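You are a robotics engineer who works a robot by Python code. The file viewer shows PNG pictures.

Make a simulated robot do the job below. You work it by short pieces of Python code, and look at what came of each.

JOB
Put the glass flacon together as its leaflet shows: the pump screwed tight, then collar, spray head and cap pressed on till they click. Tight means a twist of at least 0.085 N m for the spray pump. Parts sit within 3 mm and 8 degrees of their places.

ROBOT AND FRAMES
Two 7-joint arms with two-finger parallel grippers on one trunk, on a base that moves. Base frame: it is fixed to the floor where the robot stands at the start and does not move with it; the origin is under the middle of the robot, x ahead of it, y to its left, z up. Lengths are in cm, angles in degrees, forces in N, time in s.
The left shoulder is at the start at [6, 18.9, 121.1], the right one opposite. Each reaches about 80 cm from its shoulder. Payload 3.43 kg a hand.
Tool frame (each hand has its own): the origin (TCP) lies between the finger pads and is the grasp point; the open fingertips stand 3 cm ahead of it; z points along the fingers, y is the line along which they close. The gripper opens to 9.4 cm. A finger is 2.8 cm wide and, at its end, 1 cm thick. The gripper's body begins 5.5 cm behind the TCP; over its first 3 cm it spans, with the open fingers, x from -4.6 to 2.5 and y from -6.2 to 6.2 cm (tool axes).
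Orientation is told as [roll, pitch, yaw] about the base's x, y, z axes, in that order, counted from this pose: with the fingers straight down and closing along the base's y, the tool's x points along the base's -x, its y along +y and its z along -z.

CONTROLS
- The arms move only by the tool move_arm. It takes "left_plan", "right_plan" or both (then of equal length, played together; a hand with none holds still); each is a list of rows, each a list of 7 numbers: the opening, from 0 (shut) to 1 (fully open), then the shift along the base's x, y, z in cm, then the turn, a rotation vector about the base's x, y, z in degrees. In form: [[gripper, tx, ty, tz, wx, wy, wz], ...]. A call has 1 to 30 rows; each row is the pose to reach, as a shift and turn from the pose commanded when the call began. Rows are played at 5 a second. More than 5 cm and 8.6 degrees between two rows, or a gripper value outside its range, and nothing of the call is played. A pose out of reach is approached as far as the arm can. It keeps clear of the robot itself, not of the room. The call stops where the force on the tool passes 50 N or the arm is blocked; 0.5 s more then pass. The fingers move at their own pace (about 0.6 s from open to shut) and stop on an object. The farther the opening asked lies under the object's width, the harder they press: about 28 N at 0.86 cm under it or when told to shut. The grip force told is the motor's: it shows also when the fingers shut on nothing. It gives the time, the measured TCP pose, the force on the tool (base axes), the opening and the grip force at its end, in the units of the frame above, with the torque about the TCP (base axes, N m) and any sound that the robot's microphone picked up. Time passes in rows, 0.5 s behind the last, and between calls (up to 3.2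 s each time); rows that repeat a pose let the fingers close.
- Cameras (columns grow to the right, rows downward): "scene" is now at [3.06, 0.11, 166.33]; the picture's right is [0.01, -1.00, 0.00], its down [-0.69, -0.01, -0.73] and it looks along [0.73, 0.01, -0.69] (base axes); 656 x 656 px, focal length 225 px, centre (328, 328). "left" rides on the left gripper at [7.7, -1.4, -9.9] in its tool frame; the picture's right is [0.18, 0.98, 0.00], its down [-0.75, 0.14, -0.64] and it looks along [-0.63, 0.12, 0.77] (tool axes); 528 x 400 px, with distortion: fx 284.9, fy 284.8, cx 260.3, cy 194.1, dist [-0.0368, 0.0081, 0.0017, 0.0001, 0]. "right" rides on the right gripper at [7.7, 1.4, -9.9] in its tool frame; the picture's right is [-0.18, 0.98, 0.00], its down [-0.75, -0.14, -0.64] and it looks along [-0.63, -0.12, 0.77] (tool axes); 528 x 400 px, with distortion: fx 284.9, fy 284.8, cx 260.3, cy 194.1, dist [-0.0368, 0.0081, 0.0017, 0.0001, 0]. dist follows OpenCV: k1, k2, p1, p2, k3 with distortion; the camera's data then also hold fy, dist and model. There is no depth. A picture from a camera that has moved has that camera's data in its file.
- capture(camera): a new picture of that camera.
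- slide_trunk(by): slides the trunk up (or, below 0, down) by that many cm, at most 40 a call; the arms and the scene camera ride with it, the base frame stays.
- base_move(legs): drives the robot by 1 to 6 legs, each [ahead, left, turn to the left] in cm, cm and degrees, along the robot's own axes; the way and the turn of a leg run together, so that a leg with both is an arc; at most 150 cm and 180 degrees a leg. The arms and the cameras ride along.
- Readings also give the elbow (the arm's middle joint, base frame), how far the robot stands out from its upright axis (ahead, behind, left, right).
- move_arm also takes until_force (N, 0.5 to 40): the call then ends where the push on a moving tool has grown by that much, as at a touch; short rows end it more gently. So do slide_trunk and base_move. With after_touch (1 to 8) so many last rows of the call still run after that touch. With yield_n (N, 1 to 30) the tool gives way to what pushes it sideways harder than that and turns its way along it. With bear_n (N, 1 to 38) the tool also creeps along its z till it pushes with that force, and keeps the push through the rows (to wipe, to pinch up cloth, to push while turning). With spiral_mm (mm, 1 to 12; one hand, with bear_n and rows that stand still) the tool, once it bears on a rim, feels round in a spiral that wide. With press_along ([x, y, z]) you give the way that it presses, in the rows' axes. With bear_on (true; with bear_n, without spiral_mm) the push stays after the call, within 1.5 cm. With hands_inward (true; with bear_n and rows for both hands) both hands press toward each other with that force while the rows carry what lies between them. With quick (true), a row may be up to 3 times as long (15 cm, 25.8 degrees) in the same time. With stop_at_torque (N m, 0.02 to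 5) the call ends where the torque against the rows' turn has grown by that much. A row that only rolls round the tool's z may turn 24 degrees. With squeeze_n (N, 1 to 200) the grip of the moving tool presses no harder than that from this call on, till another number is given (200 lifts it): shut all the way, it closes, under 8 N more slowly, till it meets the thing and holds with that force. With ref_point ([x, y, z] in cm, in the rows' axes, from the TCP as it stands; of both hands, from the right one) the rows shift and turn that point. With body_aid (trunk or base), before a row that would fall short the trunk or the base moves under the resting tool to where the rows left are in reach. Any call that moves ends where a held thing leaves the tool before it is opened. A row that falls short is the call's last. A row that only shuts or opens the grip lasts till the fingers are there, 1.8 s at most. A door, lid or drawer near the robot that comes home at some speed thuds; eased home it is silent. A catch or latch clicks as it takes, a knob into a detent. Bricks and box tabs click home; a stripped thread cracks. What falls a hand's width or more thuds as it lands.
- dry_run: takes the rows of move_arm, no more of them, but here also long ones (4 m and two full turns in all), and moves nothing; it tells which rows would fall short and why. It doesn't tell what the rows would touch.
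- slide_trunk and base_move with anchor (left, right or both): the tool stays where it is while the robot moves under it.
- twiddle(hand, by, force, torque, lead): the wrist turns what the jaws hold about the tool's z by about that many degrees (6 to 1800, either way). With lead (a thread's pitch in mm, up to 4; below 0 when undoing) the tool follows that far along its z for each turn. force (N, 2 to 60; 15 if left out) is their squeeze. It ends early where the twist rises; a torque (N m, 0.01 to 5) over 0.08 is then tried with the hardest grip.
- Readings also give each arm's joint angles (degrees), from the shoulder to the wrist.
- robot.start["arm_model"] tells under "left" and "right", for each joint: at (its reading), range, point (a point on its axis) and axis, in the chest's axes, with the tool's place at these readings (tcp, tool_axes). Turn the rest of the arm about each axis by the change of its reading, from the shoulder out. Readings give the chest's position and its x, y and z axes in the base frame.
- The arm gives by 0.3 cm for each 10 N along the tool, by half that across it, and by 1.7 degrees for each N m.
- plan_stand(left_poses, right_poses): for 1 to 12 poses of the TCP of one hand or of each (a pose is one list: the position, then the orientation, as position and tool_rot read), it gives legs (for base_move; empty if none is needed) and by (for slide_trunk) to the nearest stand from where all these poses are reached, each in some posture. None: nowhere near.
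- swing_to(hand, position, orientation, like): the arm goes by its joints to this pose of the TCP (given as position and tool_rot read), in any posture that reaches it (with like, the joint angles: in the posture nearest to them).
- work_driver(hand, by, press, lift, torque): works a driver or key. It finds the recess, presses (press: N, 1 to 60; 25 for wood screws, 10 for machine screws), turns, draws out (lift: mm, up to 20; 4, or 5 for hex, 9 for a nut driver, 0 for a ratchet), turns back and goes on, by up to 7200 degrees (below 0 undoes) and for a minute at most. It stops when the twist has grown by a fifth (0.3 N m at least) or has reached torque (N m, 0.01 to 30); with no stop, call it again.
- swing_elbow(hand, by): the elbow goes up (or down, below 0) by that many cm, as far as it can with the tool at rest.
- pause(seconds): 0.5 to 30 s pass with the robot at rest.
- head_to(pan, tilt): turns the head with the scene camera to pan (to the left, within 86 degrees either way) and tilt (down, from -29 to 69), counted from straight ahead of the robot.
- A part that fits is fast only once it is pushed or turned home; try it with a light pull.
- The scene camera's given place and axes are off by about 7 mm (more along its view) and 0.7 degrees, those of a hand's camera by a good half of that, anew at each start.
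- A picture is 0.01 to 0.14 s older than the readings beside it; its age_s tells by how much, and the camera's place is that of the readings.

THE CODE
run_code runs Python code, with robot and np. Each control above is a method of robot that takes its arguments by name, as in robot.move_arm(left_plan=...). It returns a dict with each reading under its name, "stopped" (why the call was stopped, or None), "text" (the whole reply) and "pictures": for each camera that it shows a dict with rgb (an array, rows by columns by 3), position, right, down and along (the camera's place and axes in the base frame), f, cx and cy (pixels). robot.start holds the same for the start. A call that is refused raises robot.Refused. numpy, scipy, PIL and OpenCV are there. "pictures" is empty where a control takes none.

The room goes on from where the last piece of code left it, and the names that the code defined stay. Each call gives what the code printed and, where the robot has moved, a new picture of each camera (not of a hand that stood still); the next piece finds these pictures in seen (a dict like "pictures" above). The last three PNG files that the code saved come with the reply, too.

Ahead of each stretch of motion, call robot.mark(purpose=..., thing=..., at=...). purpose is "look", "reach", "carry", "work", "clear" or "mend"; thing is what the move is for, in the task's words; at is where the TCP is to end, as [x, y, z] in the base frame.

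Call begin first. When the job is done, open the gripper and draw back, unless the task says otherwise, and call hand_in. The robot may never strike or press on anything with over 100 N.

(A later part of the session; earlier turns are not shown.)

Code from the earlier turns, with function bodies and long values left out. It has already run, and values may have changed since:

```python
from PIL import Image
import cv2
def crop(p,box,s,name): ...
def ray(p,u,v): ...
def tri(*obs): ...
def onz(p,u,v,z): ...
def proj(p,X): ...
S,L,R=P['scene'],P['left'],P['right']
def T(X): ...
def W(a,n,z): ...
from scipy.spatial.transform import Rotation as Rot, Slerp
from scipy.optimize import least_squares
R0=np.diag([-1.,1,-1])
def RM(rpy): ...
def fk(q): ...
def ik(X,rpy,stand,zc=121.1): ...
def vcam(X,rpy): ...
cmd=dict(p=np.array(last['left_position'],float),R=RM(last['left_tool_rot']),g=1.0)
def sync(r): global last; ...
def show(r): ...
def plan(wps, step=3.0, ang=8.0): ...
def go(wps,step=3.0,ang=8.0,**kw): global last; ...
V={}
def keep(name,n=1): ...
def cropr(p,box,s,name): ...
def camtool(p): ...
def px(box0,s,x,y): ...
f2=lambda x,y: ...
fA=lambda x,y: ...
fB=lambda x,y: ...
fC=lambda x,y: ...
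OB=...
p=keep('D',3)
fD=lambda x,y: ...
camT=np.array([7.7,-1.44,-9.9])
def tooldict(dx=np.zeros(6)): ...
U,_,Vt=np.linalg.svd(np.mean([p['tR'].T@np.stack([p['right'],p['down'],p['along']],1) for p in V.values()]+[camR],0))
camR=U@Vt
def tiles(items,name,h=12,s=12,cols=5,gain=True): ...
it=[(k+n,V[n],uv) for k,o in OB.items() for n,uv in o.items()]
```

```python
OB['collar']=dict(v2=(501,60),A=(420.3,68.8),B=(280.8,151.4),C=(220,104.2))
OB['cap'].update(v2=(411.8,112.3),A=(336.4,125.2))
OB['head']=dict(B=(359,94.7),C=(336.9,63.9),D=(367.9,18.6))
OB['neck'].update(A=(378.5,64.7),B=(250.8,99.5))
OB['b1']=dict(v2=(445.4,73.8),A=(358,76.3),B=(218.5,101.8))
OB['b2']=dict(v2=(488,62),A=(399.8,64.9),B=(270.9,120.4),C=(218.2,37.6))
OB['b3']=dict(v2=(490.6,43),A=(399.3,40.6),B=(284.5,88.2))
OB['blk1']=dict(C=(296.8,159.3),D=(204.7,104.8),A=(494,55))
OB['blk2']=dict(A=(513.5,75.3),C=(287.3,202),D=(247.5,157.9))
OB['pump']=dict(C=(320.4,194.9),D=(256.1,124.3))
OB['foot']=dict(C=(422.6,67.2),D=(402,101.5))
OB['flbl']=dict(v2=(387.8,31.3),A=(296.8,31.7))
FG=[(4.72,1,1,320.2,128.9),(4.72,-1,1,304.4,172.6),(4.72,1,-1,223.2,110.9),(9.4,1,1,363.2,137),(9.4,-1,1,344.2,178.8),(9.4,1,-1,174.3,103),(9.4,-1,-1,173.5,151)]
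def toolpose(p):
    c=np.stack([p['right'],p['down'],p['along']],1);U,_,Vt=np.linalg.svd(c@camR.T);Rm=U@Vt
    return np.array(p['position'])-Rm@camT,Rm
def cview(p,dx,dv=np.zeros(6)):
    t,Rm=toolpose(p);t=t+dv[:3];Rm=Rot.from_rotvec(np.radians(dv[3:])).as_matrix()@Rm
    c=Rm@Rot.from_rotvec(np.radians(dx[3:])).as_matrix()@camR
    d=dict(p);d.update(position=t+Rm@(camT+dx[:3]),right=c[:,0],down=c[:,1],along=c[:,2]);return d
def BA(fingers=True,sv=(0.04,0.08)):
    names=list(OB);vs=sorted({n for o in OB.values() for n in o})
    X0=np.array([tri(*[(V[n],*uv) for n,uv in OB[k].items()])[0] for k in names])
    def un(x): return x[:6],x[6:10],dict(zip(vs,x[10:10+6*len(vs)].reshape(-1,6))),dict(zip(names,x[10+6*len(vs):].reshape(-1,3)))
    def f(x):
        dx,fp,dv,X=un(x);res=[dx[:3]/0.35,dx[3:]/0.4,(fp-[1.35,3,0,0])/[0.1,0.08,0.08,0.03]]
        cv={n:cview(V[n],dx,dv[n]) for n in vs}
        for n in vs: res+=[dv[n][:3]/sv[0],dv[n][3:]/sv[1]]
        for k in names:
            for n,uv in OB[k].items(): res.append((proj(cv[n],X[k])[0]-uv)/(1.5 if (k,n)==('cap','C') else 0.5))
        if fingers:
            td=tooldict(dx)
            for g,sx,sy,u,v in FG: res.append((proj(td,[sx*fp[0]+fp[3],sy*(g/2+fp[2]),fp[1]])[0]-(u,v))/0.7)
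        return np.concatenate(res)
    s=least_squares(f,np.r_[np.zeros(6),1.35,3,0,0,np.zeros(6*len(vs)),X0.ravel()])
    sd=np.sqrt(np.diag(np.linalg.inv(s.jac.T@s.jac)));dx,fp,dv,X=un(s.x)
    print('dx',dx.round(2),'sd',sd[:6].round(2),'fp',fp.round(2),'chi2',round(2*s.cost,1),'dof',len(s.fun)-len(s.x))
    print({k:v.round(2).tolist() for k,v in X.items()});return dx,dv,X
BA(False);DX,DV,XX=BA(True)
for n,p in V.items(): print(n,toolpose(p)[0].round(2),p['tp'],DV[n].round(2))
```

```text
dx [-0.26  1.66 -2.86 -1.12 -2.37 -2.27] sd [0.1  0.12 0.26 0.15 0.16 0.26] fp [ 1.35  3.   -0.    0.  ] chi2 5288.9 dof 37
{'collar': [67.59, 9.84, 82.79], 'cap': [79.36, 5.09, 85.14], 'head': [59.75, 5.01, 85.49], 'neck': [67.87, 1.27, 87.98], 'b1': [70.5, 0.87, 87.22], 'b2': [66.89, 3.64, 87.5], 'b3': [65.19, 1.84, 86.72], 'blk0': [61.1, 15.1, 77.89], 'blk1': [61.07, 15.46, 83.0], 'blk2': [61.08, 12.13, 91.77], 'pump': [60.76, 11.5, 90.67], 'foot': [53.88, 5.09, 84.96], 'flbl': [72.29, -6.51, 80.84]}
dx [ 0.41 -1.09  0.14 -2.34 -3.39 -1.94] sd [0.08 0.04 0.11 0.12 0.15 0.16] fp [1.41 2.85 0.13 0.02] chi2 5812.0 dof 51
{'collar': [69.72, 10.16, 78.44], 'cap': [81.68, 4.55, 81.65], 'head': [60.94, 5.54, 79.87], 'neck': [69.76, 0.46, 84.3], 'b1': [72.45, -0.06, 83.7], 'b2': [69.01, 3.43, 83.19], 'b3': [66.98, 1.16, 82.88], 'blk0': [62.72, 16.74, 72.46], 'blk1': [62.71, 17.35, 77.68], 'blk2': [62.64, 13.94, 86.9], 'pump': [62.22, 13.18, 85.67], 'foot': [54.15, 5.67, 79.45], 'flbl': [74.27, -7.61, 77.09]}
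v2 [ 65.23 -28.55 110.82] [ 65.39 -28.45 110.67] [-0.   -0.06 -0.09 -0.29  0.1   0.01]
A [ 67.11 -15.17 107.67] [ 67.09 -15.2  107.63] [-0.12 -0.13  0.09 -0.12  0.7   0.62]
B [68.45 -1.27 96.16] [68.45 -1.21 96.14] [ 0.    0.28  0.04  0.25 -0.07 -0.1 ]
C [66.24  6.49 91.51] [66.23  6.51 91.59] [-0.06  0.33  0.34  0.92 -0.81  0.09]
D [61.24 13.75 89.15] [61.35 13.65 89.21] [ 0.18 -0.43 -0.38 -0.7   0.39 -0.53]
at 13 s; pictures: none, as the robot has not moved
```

```python
OB['blk0']['D']=fD(530,8);OB['blk1']['D']=fD(540,111);OB['blk2']['D']=(204.7,104.8)
BA(False);DX,DV,XX=BA(True)
for n,p in V.items(): print(n,toolpose(p)[0].round(2),p['tp'],DV[n].round(2))
for k,o in OB.items(): print(k,{n:(proj(cview(V[n],DX,DV[n]),XX[k])[0]-uv).round(1).tolist() for n,uv in o.items()})
```

```text
dx [-0.3  -0.22 -0.04  0.16 -0.1  -0.18] sd [0.12 0.14 0.27 0.15 0.2  0.26] fp [ 1.35  3.    0.   -0.  ] chi2 20.4 dof 37
{'collar': [70.12, 9.03, 76.94], 'cap': [82.37, 3.23, 79.63], 'head': [60.34, 5.42, 77.02], 'neck': [70.01, -0.23, 82.99], 'b1': [72.85, -0.7, 81.96], 'b2': [69.2, 2.66, 81.98], 'b3': [67.1, 0.25, 82.07], 'blk0': [63.43, 11.81, 75.82], 'blk1': [63.43, 11.76, 81.56], 'blk2': [63.93, 16.46, 81.62], 'pump': [61.35, 14.34, 83.05], 'foot': [52.62, 5.76, 76.01], 'flbl': [73.76, -9.02, 76.22]}
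dx [-0.37 -0.29 -0.09  0.09 -0.1  -0.29] sd [0.08 0.04 0.11 0.13 0.18 0.16] fp [1.36 3.01 0.07 0.01] chi2 24.5 dof 51
{'collar': [70.15, 9.13, 76.91], 'cap': [82.45, 3.33, 79.6], 'head': [60.35, 5.48, 77.02], 'neck': [70.06, -0.16, 82.96], 'b1': [72.91, -0.63, 81.93], 'b2': [69.24, 2.73, 81.95], 'b3': [67.14, 0.32, 82.04], 'blk0': [63.43, 11.89, 75.82], 'blk1': [63.43, 11.85, 81.56], 'blk2': [63.93, 16.55, 81.62], 'pump': [61.35, 14.43, 83.06], 'foot': [52.61, 5.8, 76.01], 'flbl': [73.83, -8.98, 76.19]}
v2 [ 65.23 -28.55 110.82] [ 65.39 -28.45 110.67] [ 0.01 -0.    0.    0.   -0.02 -0.02]
A [ 67.11 -15.17 107.67] [ 67.09 -15.2  107.63] [-0.   -0.02 -0.01 -0.03  0.    0.01]
B [68.45 -1.27 96.16] [68.45 -1.21 96.14] [-0.04  0.05  0.02  0.05  0.05  0.01]
C [66.24  6.49 91.51] [66.23  6.51 91.59] [ 0.02 -0.03 -0.01 -0.02 -0.02 -0.  ]
D [61.24 13.75 89.15] [61.35 13.65 89.21] [ 0.01 -0.    0.   -0.01 -0.01  0.  ]
collar {'v2': [0.2, -0.2], 'A': [0.0, 0.1], 'B': [0.1, -0.1], 'C': [-0.2, -0.0]}
cap {'v2': [0.1, 0.0], 'A': [-0.2, 0.1], 'C': [0.6, -0.1]}
head {'B': [0.2, -0.0], 'C': [-0.2, 0.0], 'D': [0.0, 0.0]}
neck {'v2': [0.2, 0.1], 'A': [0.0, -0.3], 'B': [-0.3, 0.0]}
b1 {'v2': [-0.3, -0.2], 'A': [0.1, 0.4], 'B': [0.2, -0.1]}
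b2 {'v2': [-0.6, 0.3], 'A': [0.2, -0.6], 'B': [0.2, 0.5], 'C': [-0.0, -0.2]}
b3 {'v2': [0.1, -0.0], 'A': [-0.7, -0.0], 'B': [0.4, 0.2]}
blk0 {'A': [0.3, 0.0], 'C': [0.2, -0.1], 'D': [-0.2, -0.3]}
blk1 {'C': [0.3, -0.0], 'D': [-0.1, -0.0], 'A': [-0.2, 0.2]}
blk2 {'A': [0.1, -0.1], 'C': [-0.4, 0.0], 'D': [0.1, 0.1]}
pump {'C': [0.1, 0.0], 'D': [-0.0, -0.0]}
foot {'C': [-0.1, -0.1], 'D': [0.1, 0.1]}
flbl {'v2': [-0.0, 0.0], 'A': [0.0, -0.0]}
at 13 s; pictures: none, as the robot has not moved
```

```python
from PIL import ImageDraw
def CV(n): return cview(V[n],DX,DV.get(n,np.zeros(6)))
def circ(c,r,z=None,n=72):
    a=np.linspace(0,2*np.pi,n+1);return np.stack([c[0]+r*np.cos(a),c[1]+r*np.sin(a),np.full(n+1,c[2] if z is None else z)],1)
def over(p,curves,h=None,size=480,ctr=None,gain=True):
    uv=[proj(p,c) for c in curves];al=np.concatenate(uv)
    u,v=(al.min(0)+al.max(0))/2 if ctr is None else ctr
    h=h or (al.max(0)-al.min(0)).max()*0.5+5;s=size/2/h
    t=cv2.warpAffine(np.asarray(p['rgb'],np.float32),np.array([[s,0,(h-u)*s],[0,s,(h-v)*s]]),(size,size),flags=cv2.INTER_CUBIC,borderMode=cv2.BORDER_REPLICATE)
    if gain: lo,hi=np.percentile(t,[0.5,99.5]);t=(t-lo)/(hi-lo)*255
    im=Image.fromarray(np.clip(t,0,255).astype(np.uint8));d=ImageDraw.Draw(im)
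    for i,q in enumerate(uv):
        for x,y in (q-[u-h,v-h])*s: d.ellipse([x-1,y-1,x+1,y+1],fill=[(0,255,0),(0,120,255),(255,0,0),(255,0,255),(0,255,255)][i%5])
    return im
def grid(ims,name,cols=3):
    w=ims[0].width;cols=min(cols,len(ims));out=Image.new('RGB',(w*cols,w*((len(ims)+cols-1)//cols)))
    for i,im in enumerate(ims): out.paste(im,(w*(i%cols),w*(i//cols)))
    out.save(name)
def cyl(c,r,zb): return [circ(c,r,n=36),circ(c,r,zb,n=36)]
pc=XX['pump']
b1,b2,b3=XX['b1'],XX['b2'],XX['b3'];b4=b1+b3-b2;print((b1+b3)/2,np.linalg.norm(b1-b2),np.linalg.norm(b3-b2))
def poly(P_,z): return np.concatenate([np.linspace(np.r_[P_[i][:2],z],np.r_[P_[(i+1)%len(P_)][:2],z],12) for i in range(len(P_))])
grid([over(CV('D'),cyl(pc,1.05,81.6)+[circ(pc,0.19,83.9,12)]),over(CV('C'),cyl(pc,1.05,81.6)+[circ(pc,0.19,83.9,12)]),over(CV('C'),cyl(XX['collar'],1.28,75.6)),over(CV('v2'),cyl(XX['collar'],1.28,75.6)),over(CV('C'),cyl(XX['cap'],1.65,75.6)),over(CV('D'),cyl(XX['head'],0.75,75.6))],'a.png')
grid([over(CV(n),cyl(XX['neck'],0.75,82)+[poly([b1,b2,b3,b4],81.97),poly([b1,b2,b3,b4],75.6)],size=500) for n in('v2','A','B')],'b.png')
```

```text
[70.02599676 -0.15674527 81.98345001] 4.979634923949429 3.2032227604659576
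at 13 s; pictures: a.png, b.png
```

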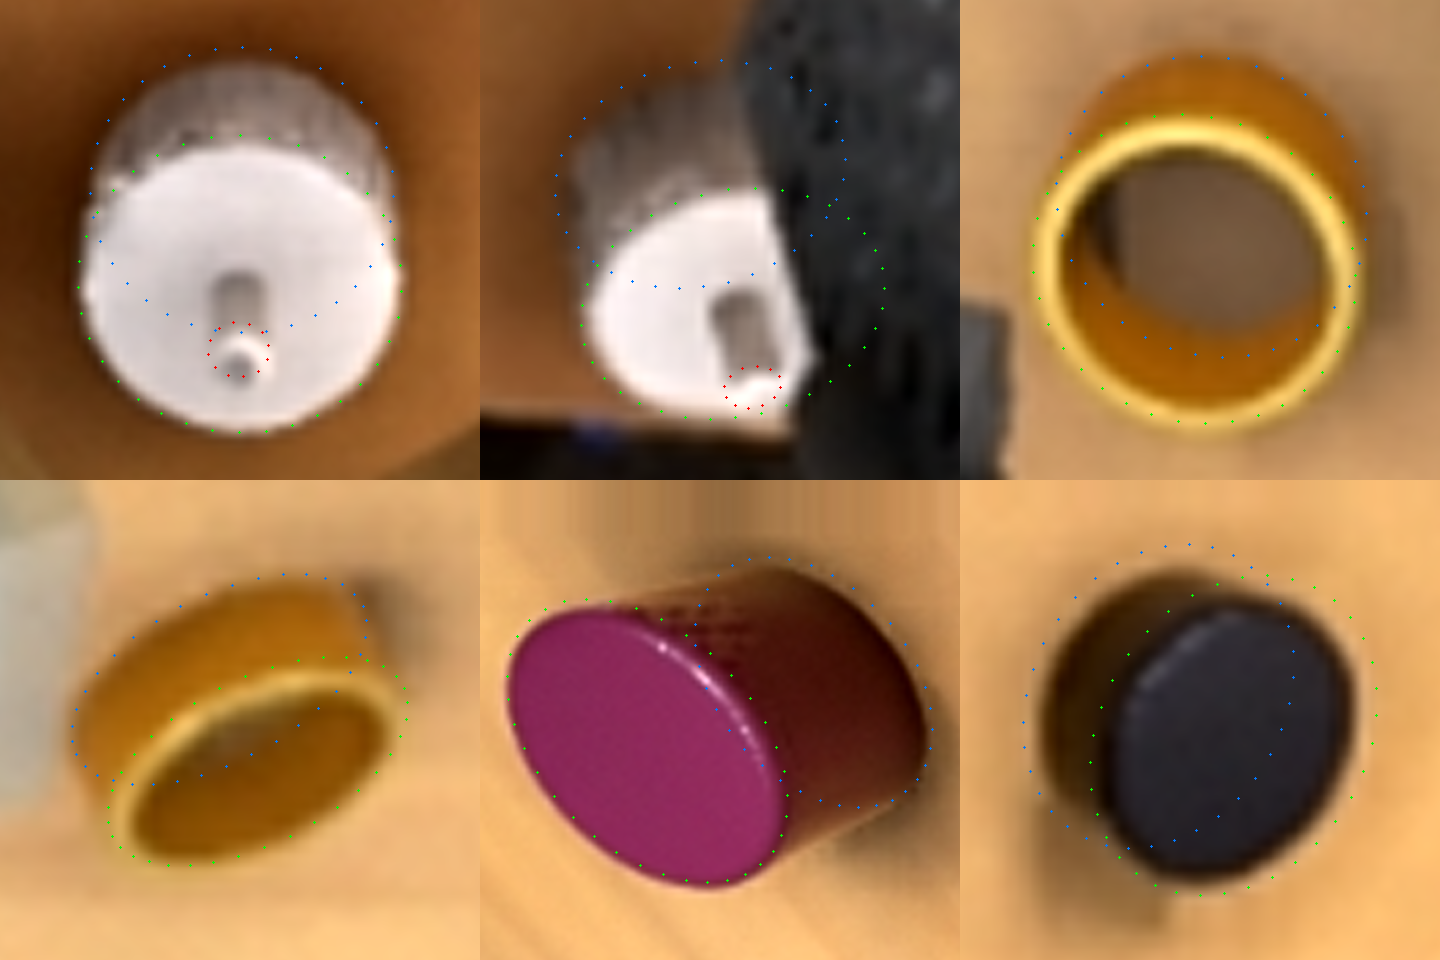

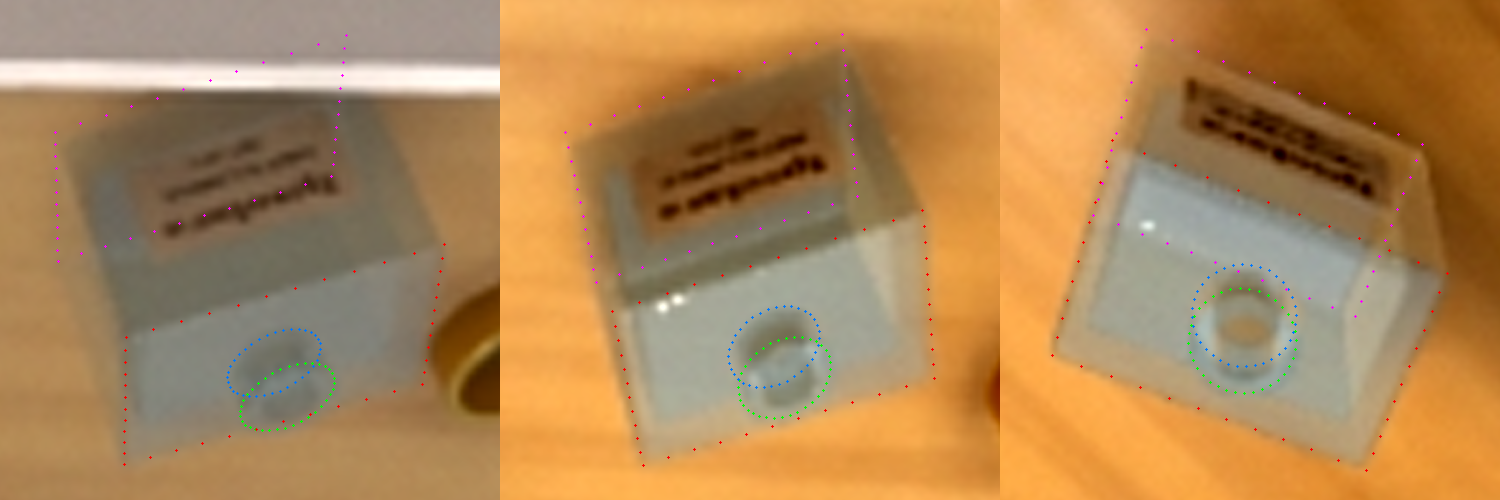

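```python
def here(name,n=3):
    p=keep(name,n);t,Rm=toolpose(p);cmd['p'],cmd['R']=t,Rm
    print('here',name,t.round(2),Rot.from_matrix(Rm@R0.T).as_euler('xyz',degrees=True).round(2));return p
cmd['p'],cmd['R']=toolpose(V['D'])
robot.mark(purpose='reach',thing='spray pump',at=[61.35,14.43,84.95])
r=go([((61.35,14.43,87),(0,0,130),0.45),((61.35,14.43,84.95),None,0.38)],step=1.2)
p=here('E')
grid([over(CV('E'),cyl(pc,1.02,81.7)+[circ(pc,0.18,83.95,12)],size=700)],'a.png')
```

```text
{'stopped': None, 'time': 14.0, 'left_position': [61.38, 14.6, 85.11], 'left_tool_rot': [-0.1, -0.2, 130.2], 'left_contact_force': [0.0, 0.1, -0.1], 'left_torque': [-0.01, 0.0, -0.02], 'left_gripper_width': 3.6, 'left_grip_force': 0.1, 'left_joint angles': [65.4, 47.7, 28.2, 98.7, -2.7, 5.2, 87.4]}
  > left joints allow a turn about the tool's z of: [270.0, -100.0]
here E [61.31 14.39 85.07] [ 3.0000e-02 -2.4000e-01  1.3019e+02]
at 14 s; pictures: scene, left, a.png
```

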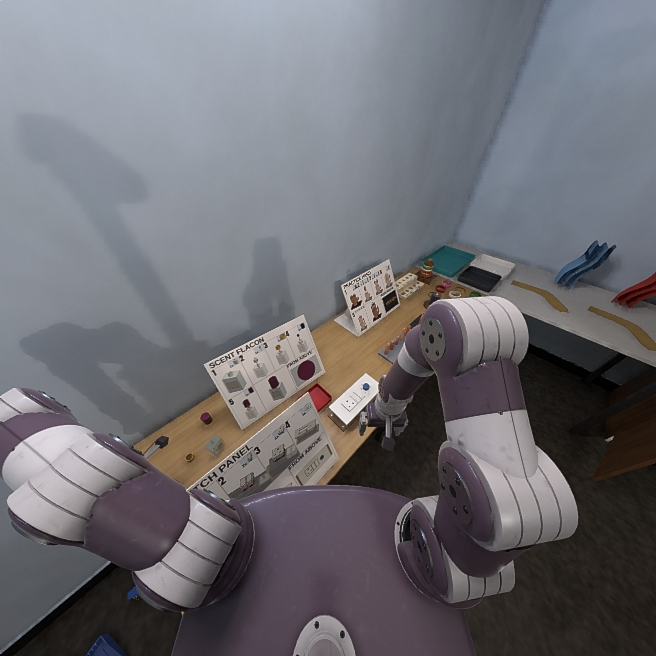

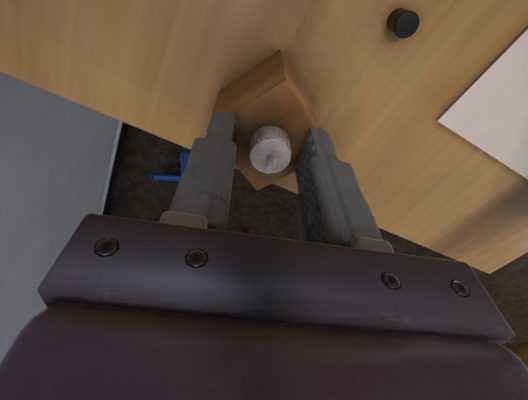

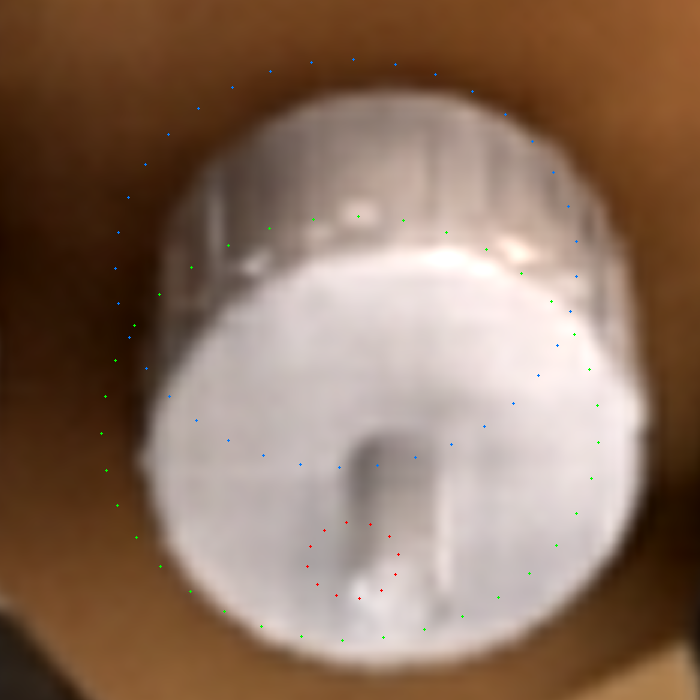

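```python
c=robot.capture(camera='left');print(c['text'],list(c.keys()))
print(r['pictures'].keys(),[ (q['position'],q['along']) for q in (seen['left'],V['E'],c['pictures']['left'])])
def predict(n,keys): return [(k+n,V[n],tuple(proj(CV(n),XX[k])[0])) for k in keys]
tiles(predict('E',['head','blk0','blk1','blk2','foot','pump']),'a.png',h=25,s=9,cols=3)
```

```text
taken ['stopped', 'text', 'taken', 'pictures']
dict_keys([]) [(array([67.41,  9.41, 94.94]), array([-0.4998,  0.4081, -0.7639])), (array([67.41,  9.41, 94.94]), array([-0.4998,  0.4081, -0.7639])), (array([67.41,  9.41, 94.94]), array([-0.4998,  0.4081, -0.7639]))]
at 14 s; pictures: a.png
```

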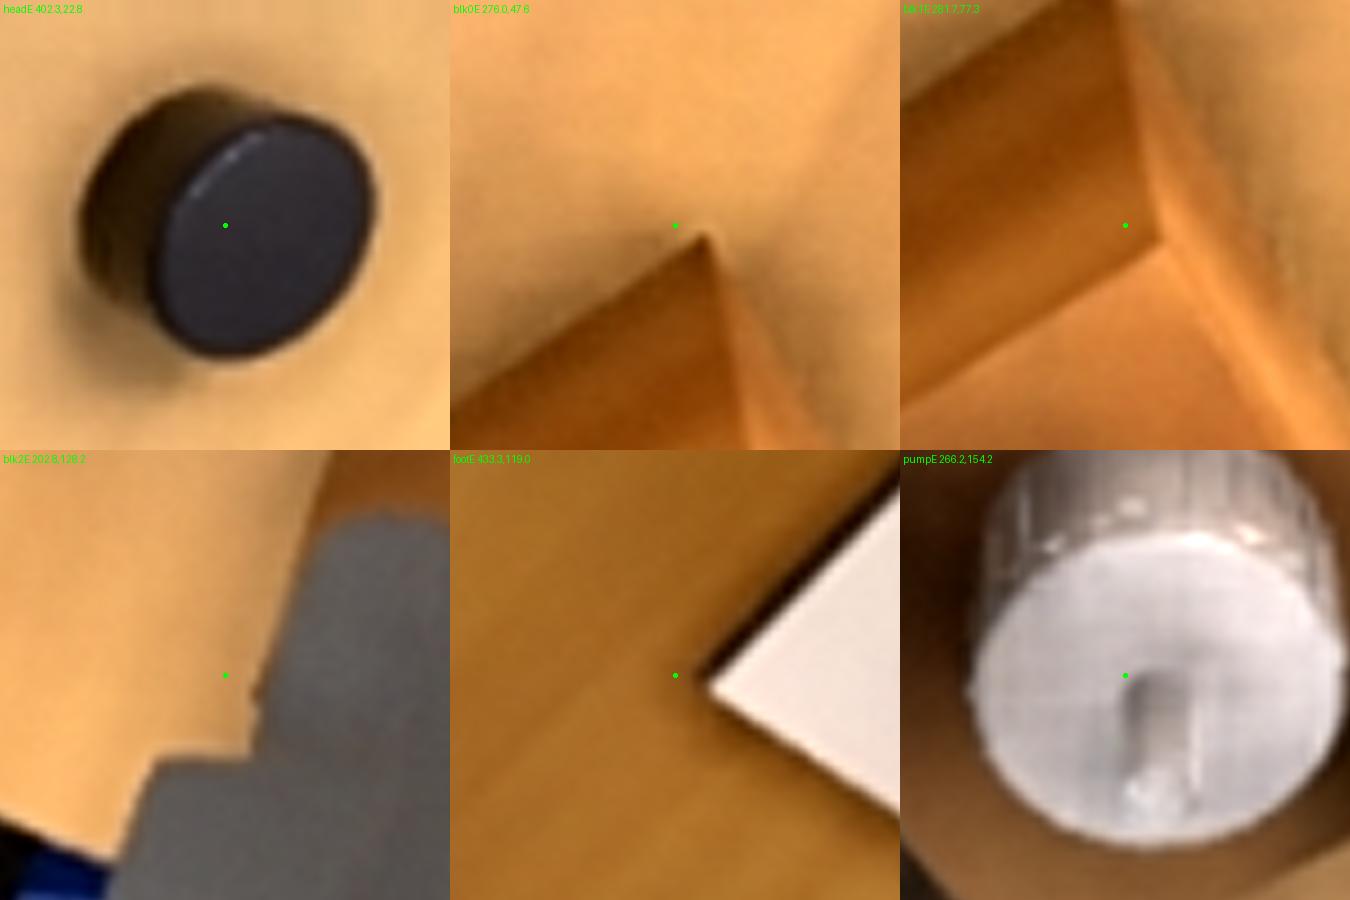

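```python
def adj(n,k,dxp,dyp,s=9):
    uv=proj(CV(n),XX[k])[0]+np.array([dxp,dyp])/s;OB[k][n]=tuple(uv)
adj('E','head',40,11);adj('E','blk0',32,7);adj('E','blk1',38,15);adj('E','foot',31,12);adj('E','pump',34,17)
def toolpose(p):
    c=np.stack([p['right'],p['down'],p['along']],1);U,_,Vt=np.linalg.svd(c@camR.T+p['tR']);Rm=U@Vt
    return (np.array(p['position'])-Rm@camT+p['tp'])/2,Rm
SV=(0.09,0.12)
DX,DV,XX=BA(True,SV)
def TP(n):
    t,Rm=toolpose(V[n]);dv=DV.get(n,np.zeros(6));return t+dv[:3],Rot.from_rotvec(np.radians(dv[3:])).as_matrix()@Rm
def rpy(Rm): return Rot.from_matrix(Rm@R0.T).as_euler('xyz',degrees=True).round(2)
np.set_printoptions(suppress=True)
for n,p in V.items(): print(n,TP(n)[0].round(2),rpy(TP(n)[1]),p['tp'],DV[n].round(2))
t,Rm=TP('E');print('pump top in tool',(Rm.T@(XX['pump']-t)).round(2))
```

```text
dx [-0.38 -0.32 -0.09 -0.02 -0.08 -0.3 ] sd [0.09 0.05 0.12 0.16 0.18 0.17] fp [1.36 3.01 0.07 0.01] chi2 21.6 dof 61
{'collar': [70.11, 9.11, 77.05], 'cap': [82.38, 3.34, 79.69], 'head': [60.35, 5.46, 77.21], 'neck': [70.04, -0.12, 83.0], 'b1': [72.89, -0.58, 81.96], 'b2': [69.21, 2.74, 82.05], 'b3': [67.12, 0.36, 82.09], 'blk0': [63.42, 11.83, 76.0], 'blk1': [63.42, 11.82, 81.69], 'blk2': [63.91, 16.5, 81.76], 'pump': [61.34, 14.39, 83.18], 'foot': [52.65, 5.77, 76.22], 'flbl': [73.76, -8.96, 76.32]}
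v2 [ 65.32 -28.5  110.75] [ -0.16 -23.61  10.1 ] [ 65.39 -28.45 110.67] [ 0.    0.    0.01  0.02  0.01 -0.  ]
A [ 67.11 -15.2  107.63] [  0.14 -15.93  13.97] [ 67.09 -15.2  107.63] [ 0.01 -0.01 -0.02 -0.01 -0.02  0.01]
B [68.4  -1.19 96.18] [ 0.1   0.18 57.96] [68.45 -1.21 96.14] [-0.04  0.04  0.03  0.01  0.04  0.01]
C [66.24  6.47 91.53] [ 0.21  0.   80.05] [66.23  6.51 91.59] [ 0.01 -0.03 -0.01 -0.   -0.01 -0.02]
D [61.25 13.71 89.22] [  0.23   0.22 129.87] [61.35 13.65 89.21] [-0.05  0.02  0.04 -0.02  0.   -0.01]
E [61.43 14.48 85.04] [ -0.05  -0.23 130.21] [61.38 14.6  85.11] [ 0.08 -0.02 -0.05  0.02 -0.01  0.02]
pump top in tool [0.02 0.13 1.86]
at 14 s; pictures: none, as the robot has not moved
```

```python
cmd['p'],cmd['R']=TP('E')
r=go([((61.35,14.40,85.15),(0,0,130),0.28),((61.35,14.40,85.15),None,0.0),((61.35,14.40,85.15),None,0.0)])
p=keep('F',2)
robot.mark(purpose='carry',thing='spray pump',at=[70.04,-0.12,85.5])
if 1.5<r['left_gripper_width']<2.3:
    r=go([((61.35,14.40,86.2),None,0.0,1.0),((61.35,14.40,92.5),None,0.0,1.7)])
    p=keep('G',3)
    crop(p,(180,20,360,200),6,'a.png')
```

```text
{'stopped': None, 'time': 14.8, 'left_position': [61.32, 14.39, 85.04], 'left_tool_rot': [-0.1, 0.0, 130.1], 'left_contact_force': [0.8, 0.4, -0.7], 'left_torque': [0.0, 0.0, 0.01], 'left_gripper_width': 1.92, 'left_grip_force': 27.9, 'left_joint angles': [65.5, 47.5, 27.9, 99.4, 0.4, 4.9, 84.3]}
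  > left joints allow a turn about the tool's z of: [250.0, -90.0]
{'stopped': None, 'time': 16.5, 'left_position': [61.36, 14.47, 92.6], 'left_tool_rot': [-0.1, 0.0, 130.2], 'left_contact_force': [0.4, -0.2, 0.0], 'left_torque': [-0.02, 0.01, 0.01], 'left_gripper_width': 1.92, 'left_grip_force': 28.0, 'left_joint angles': [65.7, 35.2, 25.3, 107.0, 0.2, 12.3, 84.3]}
  > left joints allow a turn about the tool's z of: [250.0, -90.0]
at 16 s; pictures: scene, left, a.png
```

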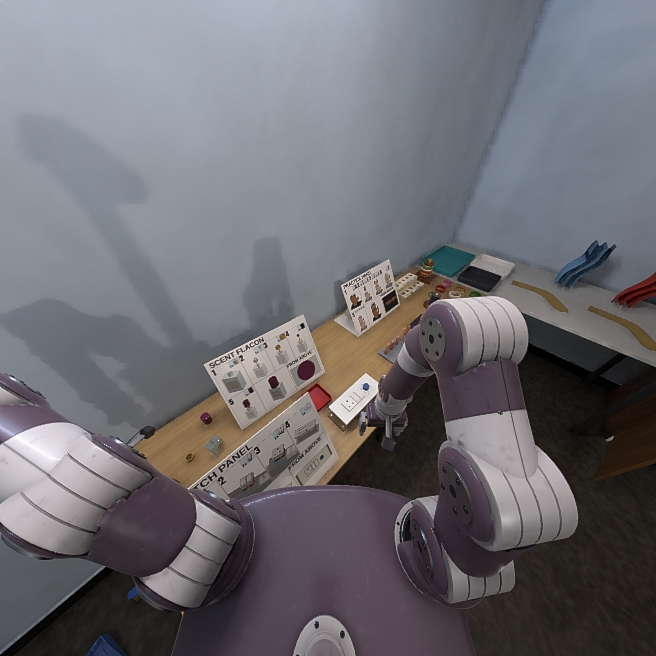

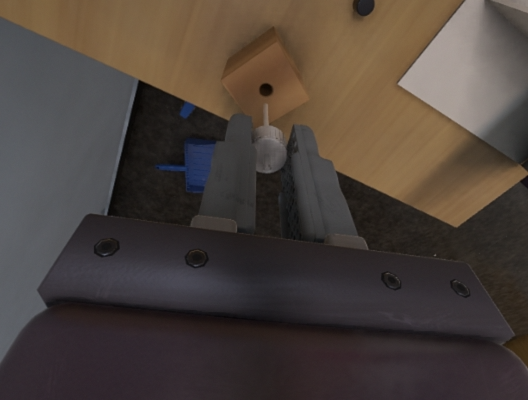

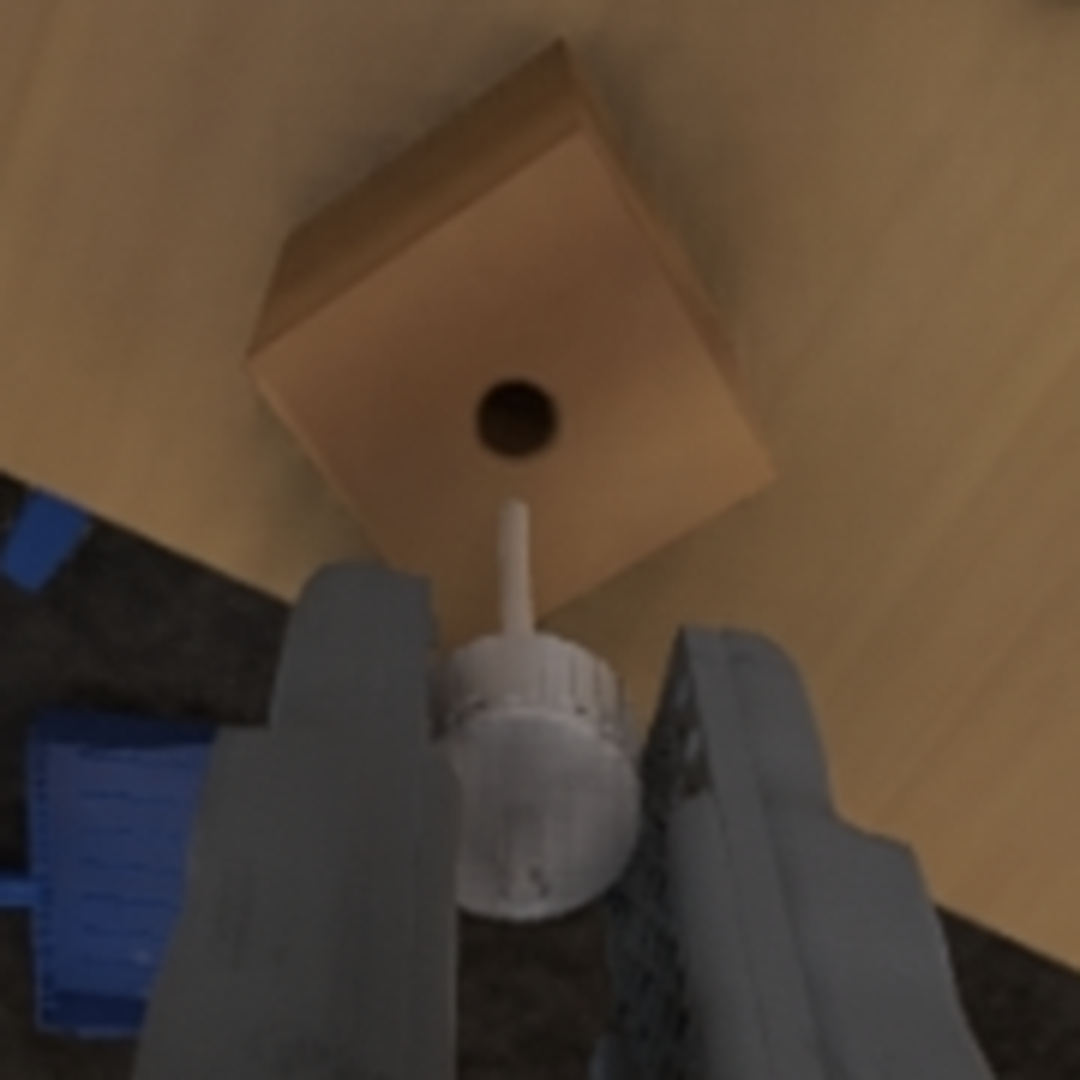

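```python
def TV(n):
    d=tooldict(DX);d['rgb']=V[n]['rgb'];return d
def onx(p,u,v,x=0):
    o,d=ray(p,u,v);return (o+d*(x-o[0])/d[0]).round(2)
fG=lambda x,y:px((180,20),6,x,y)
tip=onx(TV('G'),*fG(514,510));print('tip',tip,'top',onx(TV('G'),*fG(524,815)),'hole',onx(TV('G'),*fG(517,420)))
print('hole world',onz(CV('G'),*fG(517,420),81.72))
grid([over(TV(n),cyl([0,0,1.9],1.02,3.2),size=600) for n in 'FG'],'b.png')
cmd['p'],cmd['R']=TP('G')
zH=83+tip[2]+1.0
r=go([((65.5,7.4,zH+0.8),(0,0,155),0),((70.04,-0.12,zH),(0,0,180),0)],step=2.5,ang=7)
p=keep('H',3);print(TP('H')[0],rpy(TP('H')[1]))
b1,b2,b3=XX['b1'],XX['b2'],XX['b3'];b4=b1+b3-b2
grid([over(CV('H'),cyl(XX['neck'],0.73,82)+[poly([b1,b2,b3,b4],82.03)],size=1000)],'a.png')
```

```text
tip [-0.   -0.03  8.18] top [ 0.   -0.03  1.92] hole [ 0.    0.05 11.  ]
hole world [61.33 14.4  81.72]
{'stopped': None, 'time': 18.7, 'left_position': [70.28, -0.27, 92.14], 'left_tool_rot': [-0.1, 0.3, 179.8], 'left_contact_force': [0.1, 0.7, 0.9], 'left_torque': [0.01, 0.0, 0.02], 'left_gripper_width': 1.92, 'left_grip_force': 28.3, 'left_joint angles': [36.5, 35.8, 25.6, 106.7, -0.1, 11.5, 163.3]}
  > left joints allow a turn about the tool's z of: [330.0, -10.0]
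[70.22427408 -0.24261123 92.20617432] [ -0.09   0.26 179.71]
at 19 s; pictures: scene, left, b.png, a.png
```

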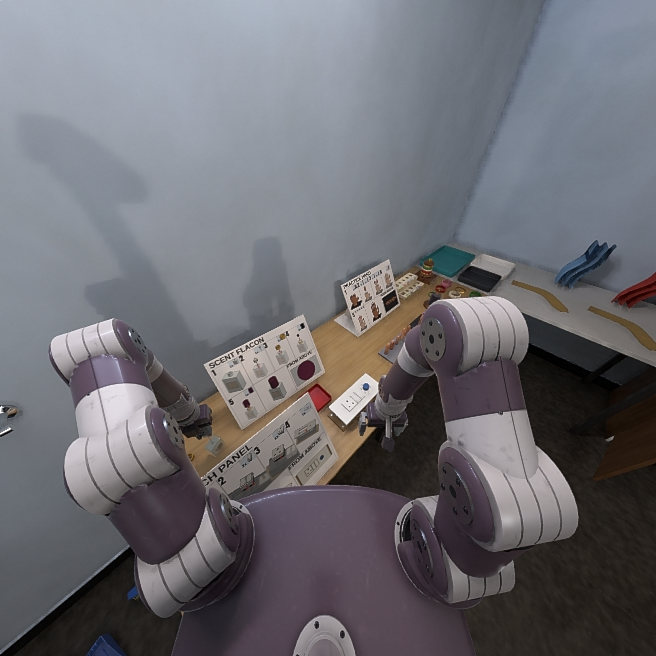

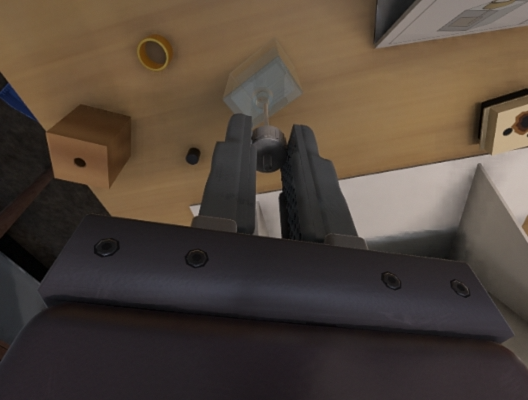

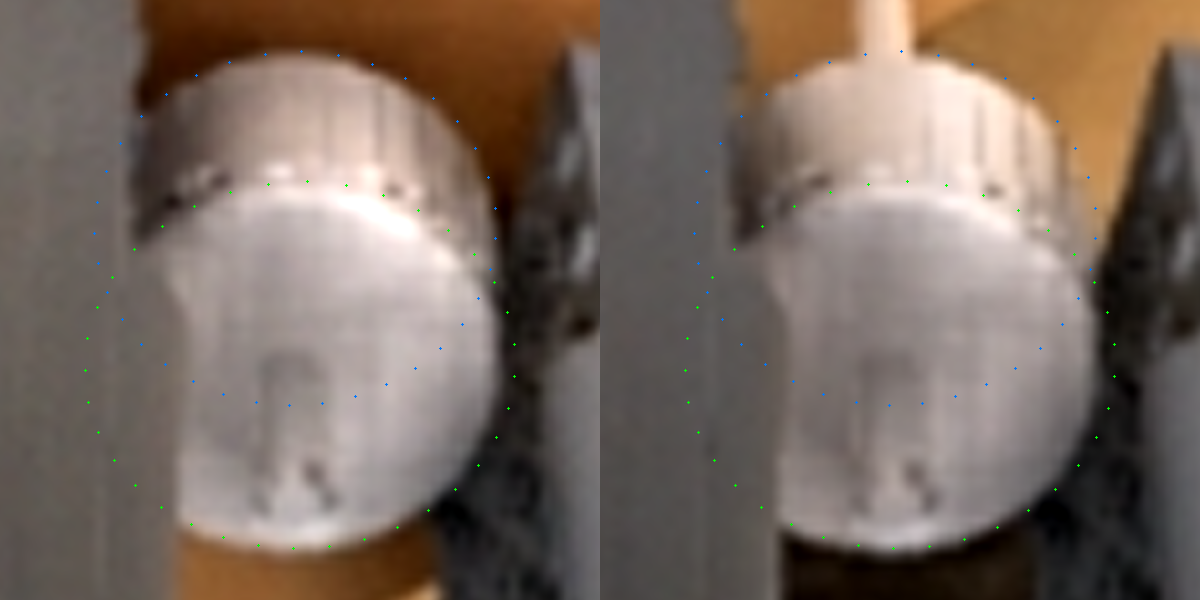

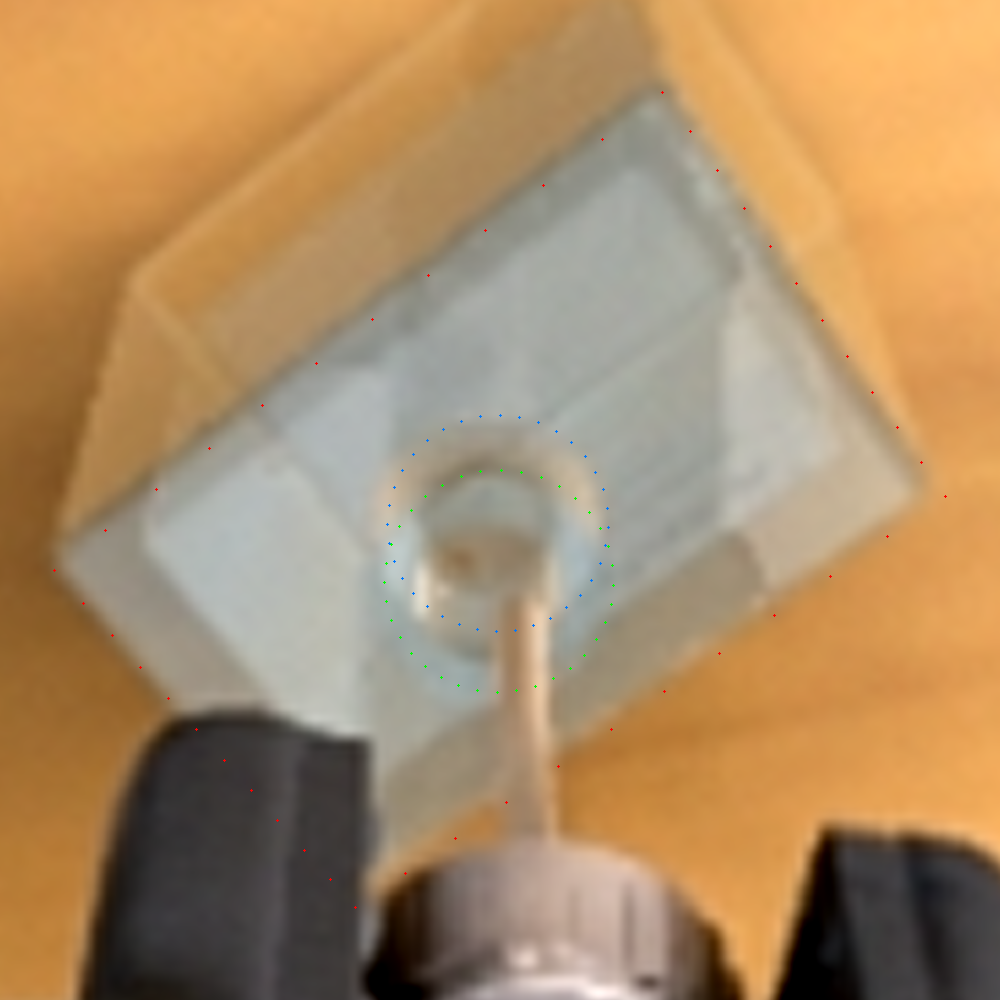

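```python
XX['b4']=b4;XX['hole']=np.array([61.33,14.4,81.72])
tiles(predict('H',['collar','head','b1','b2','b4','neck','blk0','blk1','blk2','hole','foot','flbl'])+predict('G',['head','blk0','blk1','blk2','foot'])+predict('B',['b4'])+predict('A',['b4'])+predict('v2',['b4']),'a.png',h=18,s=8,cols=5)
```

```text
at 19 s; pictures: a.png
```

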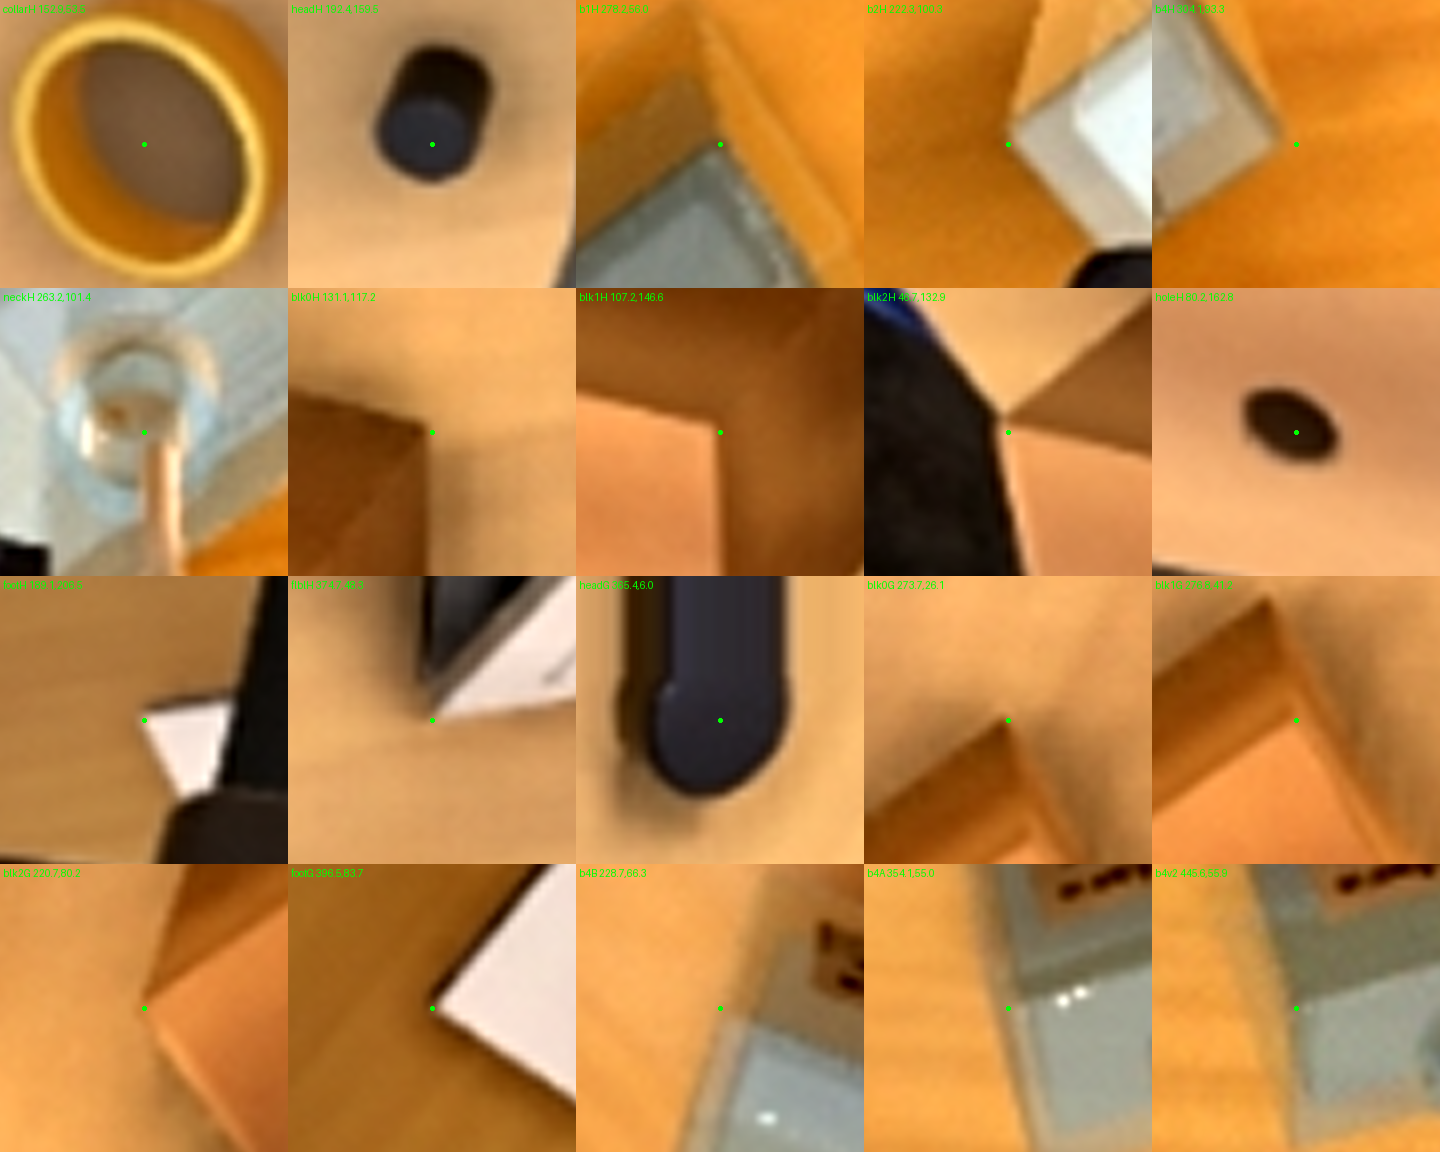

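```python
OB['b4']={};OB['hole']={'G':fG(517,420)}
for k,a,b in [('collar',-5,4),('head',-9,-6),('b1',-2,-4),('b2',1,-8),('b4',-11,-4),('neck',-8,0),('blk0',-5,-7),('blk1',-3,-4),('blk2',-8,-12),('hole',-6,-6),('foot',-1,-7),('flbl',-2,0)]: adj('H',k,a,b,8)
for k,a,b in [('blk0',0,-3),('blk1',3,0),('blk2',1,-4),('foot',1,-1)]: adj('G',k,a,b,8)
adj('B','b4',4,5,8);adj('A','b4',1,0,8);adj('v2','b4',0,0,8)
DX,DV,XX=BA(True,SV)
t,Rm=TP('H');print(t,rpy(Rm));print('neck in tool',(Rm.T@(XX['neck']-t)).round(2))
ctr=np.mean([XX[k] for k in('b1','b2','b3','b4')],0);print(ctr,(Rm.T@(ctr-t)).round(2))
print('tip',onx(TV('G'),*fG(514,510)),'top',onx(TV('G'),*fG(524,815)))
t,Rm=TP('E');print('pump top in tool at E',(Rm.T@(XX['pump']-t)).round(2))
```

```text
dx [-0.36 -0.33 -0.08 -0.04 -0.16 -0.35] sd [0.06 0.04 0.1  0.11 0.13 0.14] fp [1.36 3.   0.07 0.01] chi2 31.1 dof 95
{'collar': [70.07, 9.06, 77.17], 'cap': [82.36, 3.34, 79.74], 'head': [60.35, 5.48, 77.19], 'neck': [70.03, -0.11, 83.03], 'b1': [72.89, -0.59, 81.99], 'b2': [69.23, 2.73, 82.04], 'b3': [67.12, 0.35, 82.11], 'blk0': [63.41, 11.85, 75.97], 'blk1': [63.41, 11.83, 81.66], 'blk2': [63.91, 16.55, 81.69], 'pump': [61.33, 14.41, 83.15], 'foot': [52.61, 5.77, 76.14], 'flbl': [73.75, -8.96, 76.4], 'b4': [70.8, -2.91, 82.0], 'hole': [61.31, 14.45, 81.67]}
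[70.21562947 -0.27698839 92.2274165 ] [ -0.06   0.25 179.73]
neck in tool [-0.23 -0.16  9.2 ]
[70.00834421 -0.10558182 82.03433434] [-0.25 -0.16 10.19]
tip [ 0.   -0.03  8.16] top [ 0.   -0.03  1.92]
pump top in tool at E [0.01 0.13 1.88]
at 19 s; pictures: none, as the robot has not moved
```

```python
cmd['p'],cmd['R']=TP('H');NX,NY=70.02,-0.11
r=go([((NX,NY,91.7),(0,0,180),0,0.6),((NX,NY,86.6),None,0,0.5)],until_force=4)
p=keep('I',3);print(TP('I')[0],rpy(TP('I')[1]))
BC=[XX[k] for k in('b1','b2','b3','b4')]
grid([over(CV('I'),cyl(XX['neck'],0.73,82)+[poly(BC,82.03)],size=900)],'a.png')
tiles(predict('I',['collar','head','b1','b2','b4','blk0','blk1','blk2','hole','flbl']),'b.png',h=18,s=8,cols=5)
```

```text
{'stopped': "stopped in row 12 (left hand): the force on the tool changed by as much as was asked; the commanded pose now lies on the row's line, as far along as the tool got", 'time': 22.0, 'left_position': [70.01, -0.11, 86.58], 'left_tool_rot': [-0.1, 0.0, -179.9], 'left_contact_force': [1.0, 1.3, 1.4], 'left_torque': [0.01, 0.02, 0.04], 'left_gripper_width': 1.92, 'left_grip_force': 28.4, 'left_joint angles': [36.8, 44.7, 28.1, 101.0, -0.5, 6.0, 163.9]}
  > left joints allow a turn about the tool's z of: [330.0, -10.0]
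  > stopped in row 12 (left hand): the force on the tool changed by as much as was asked; the commanded pose now lies on the row's line, as far along as the tool got
[69.97495228 -0.06638466 86.55208436] [  -0.04    0.04 -179.85]
at 22 s; pictures: scene, left, a.png, b.png
```

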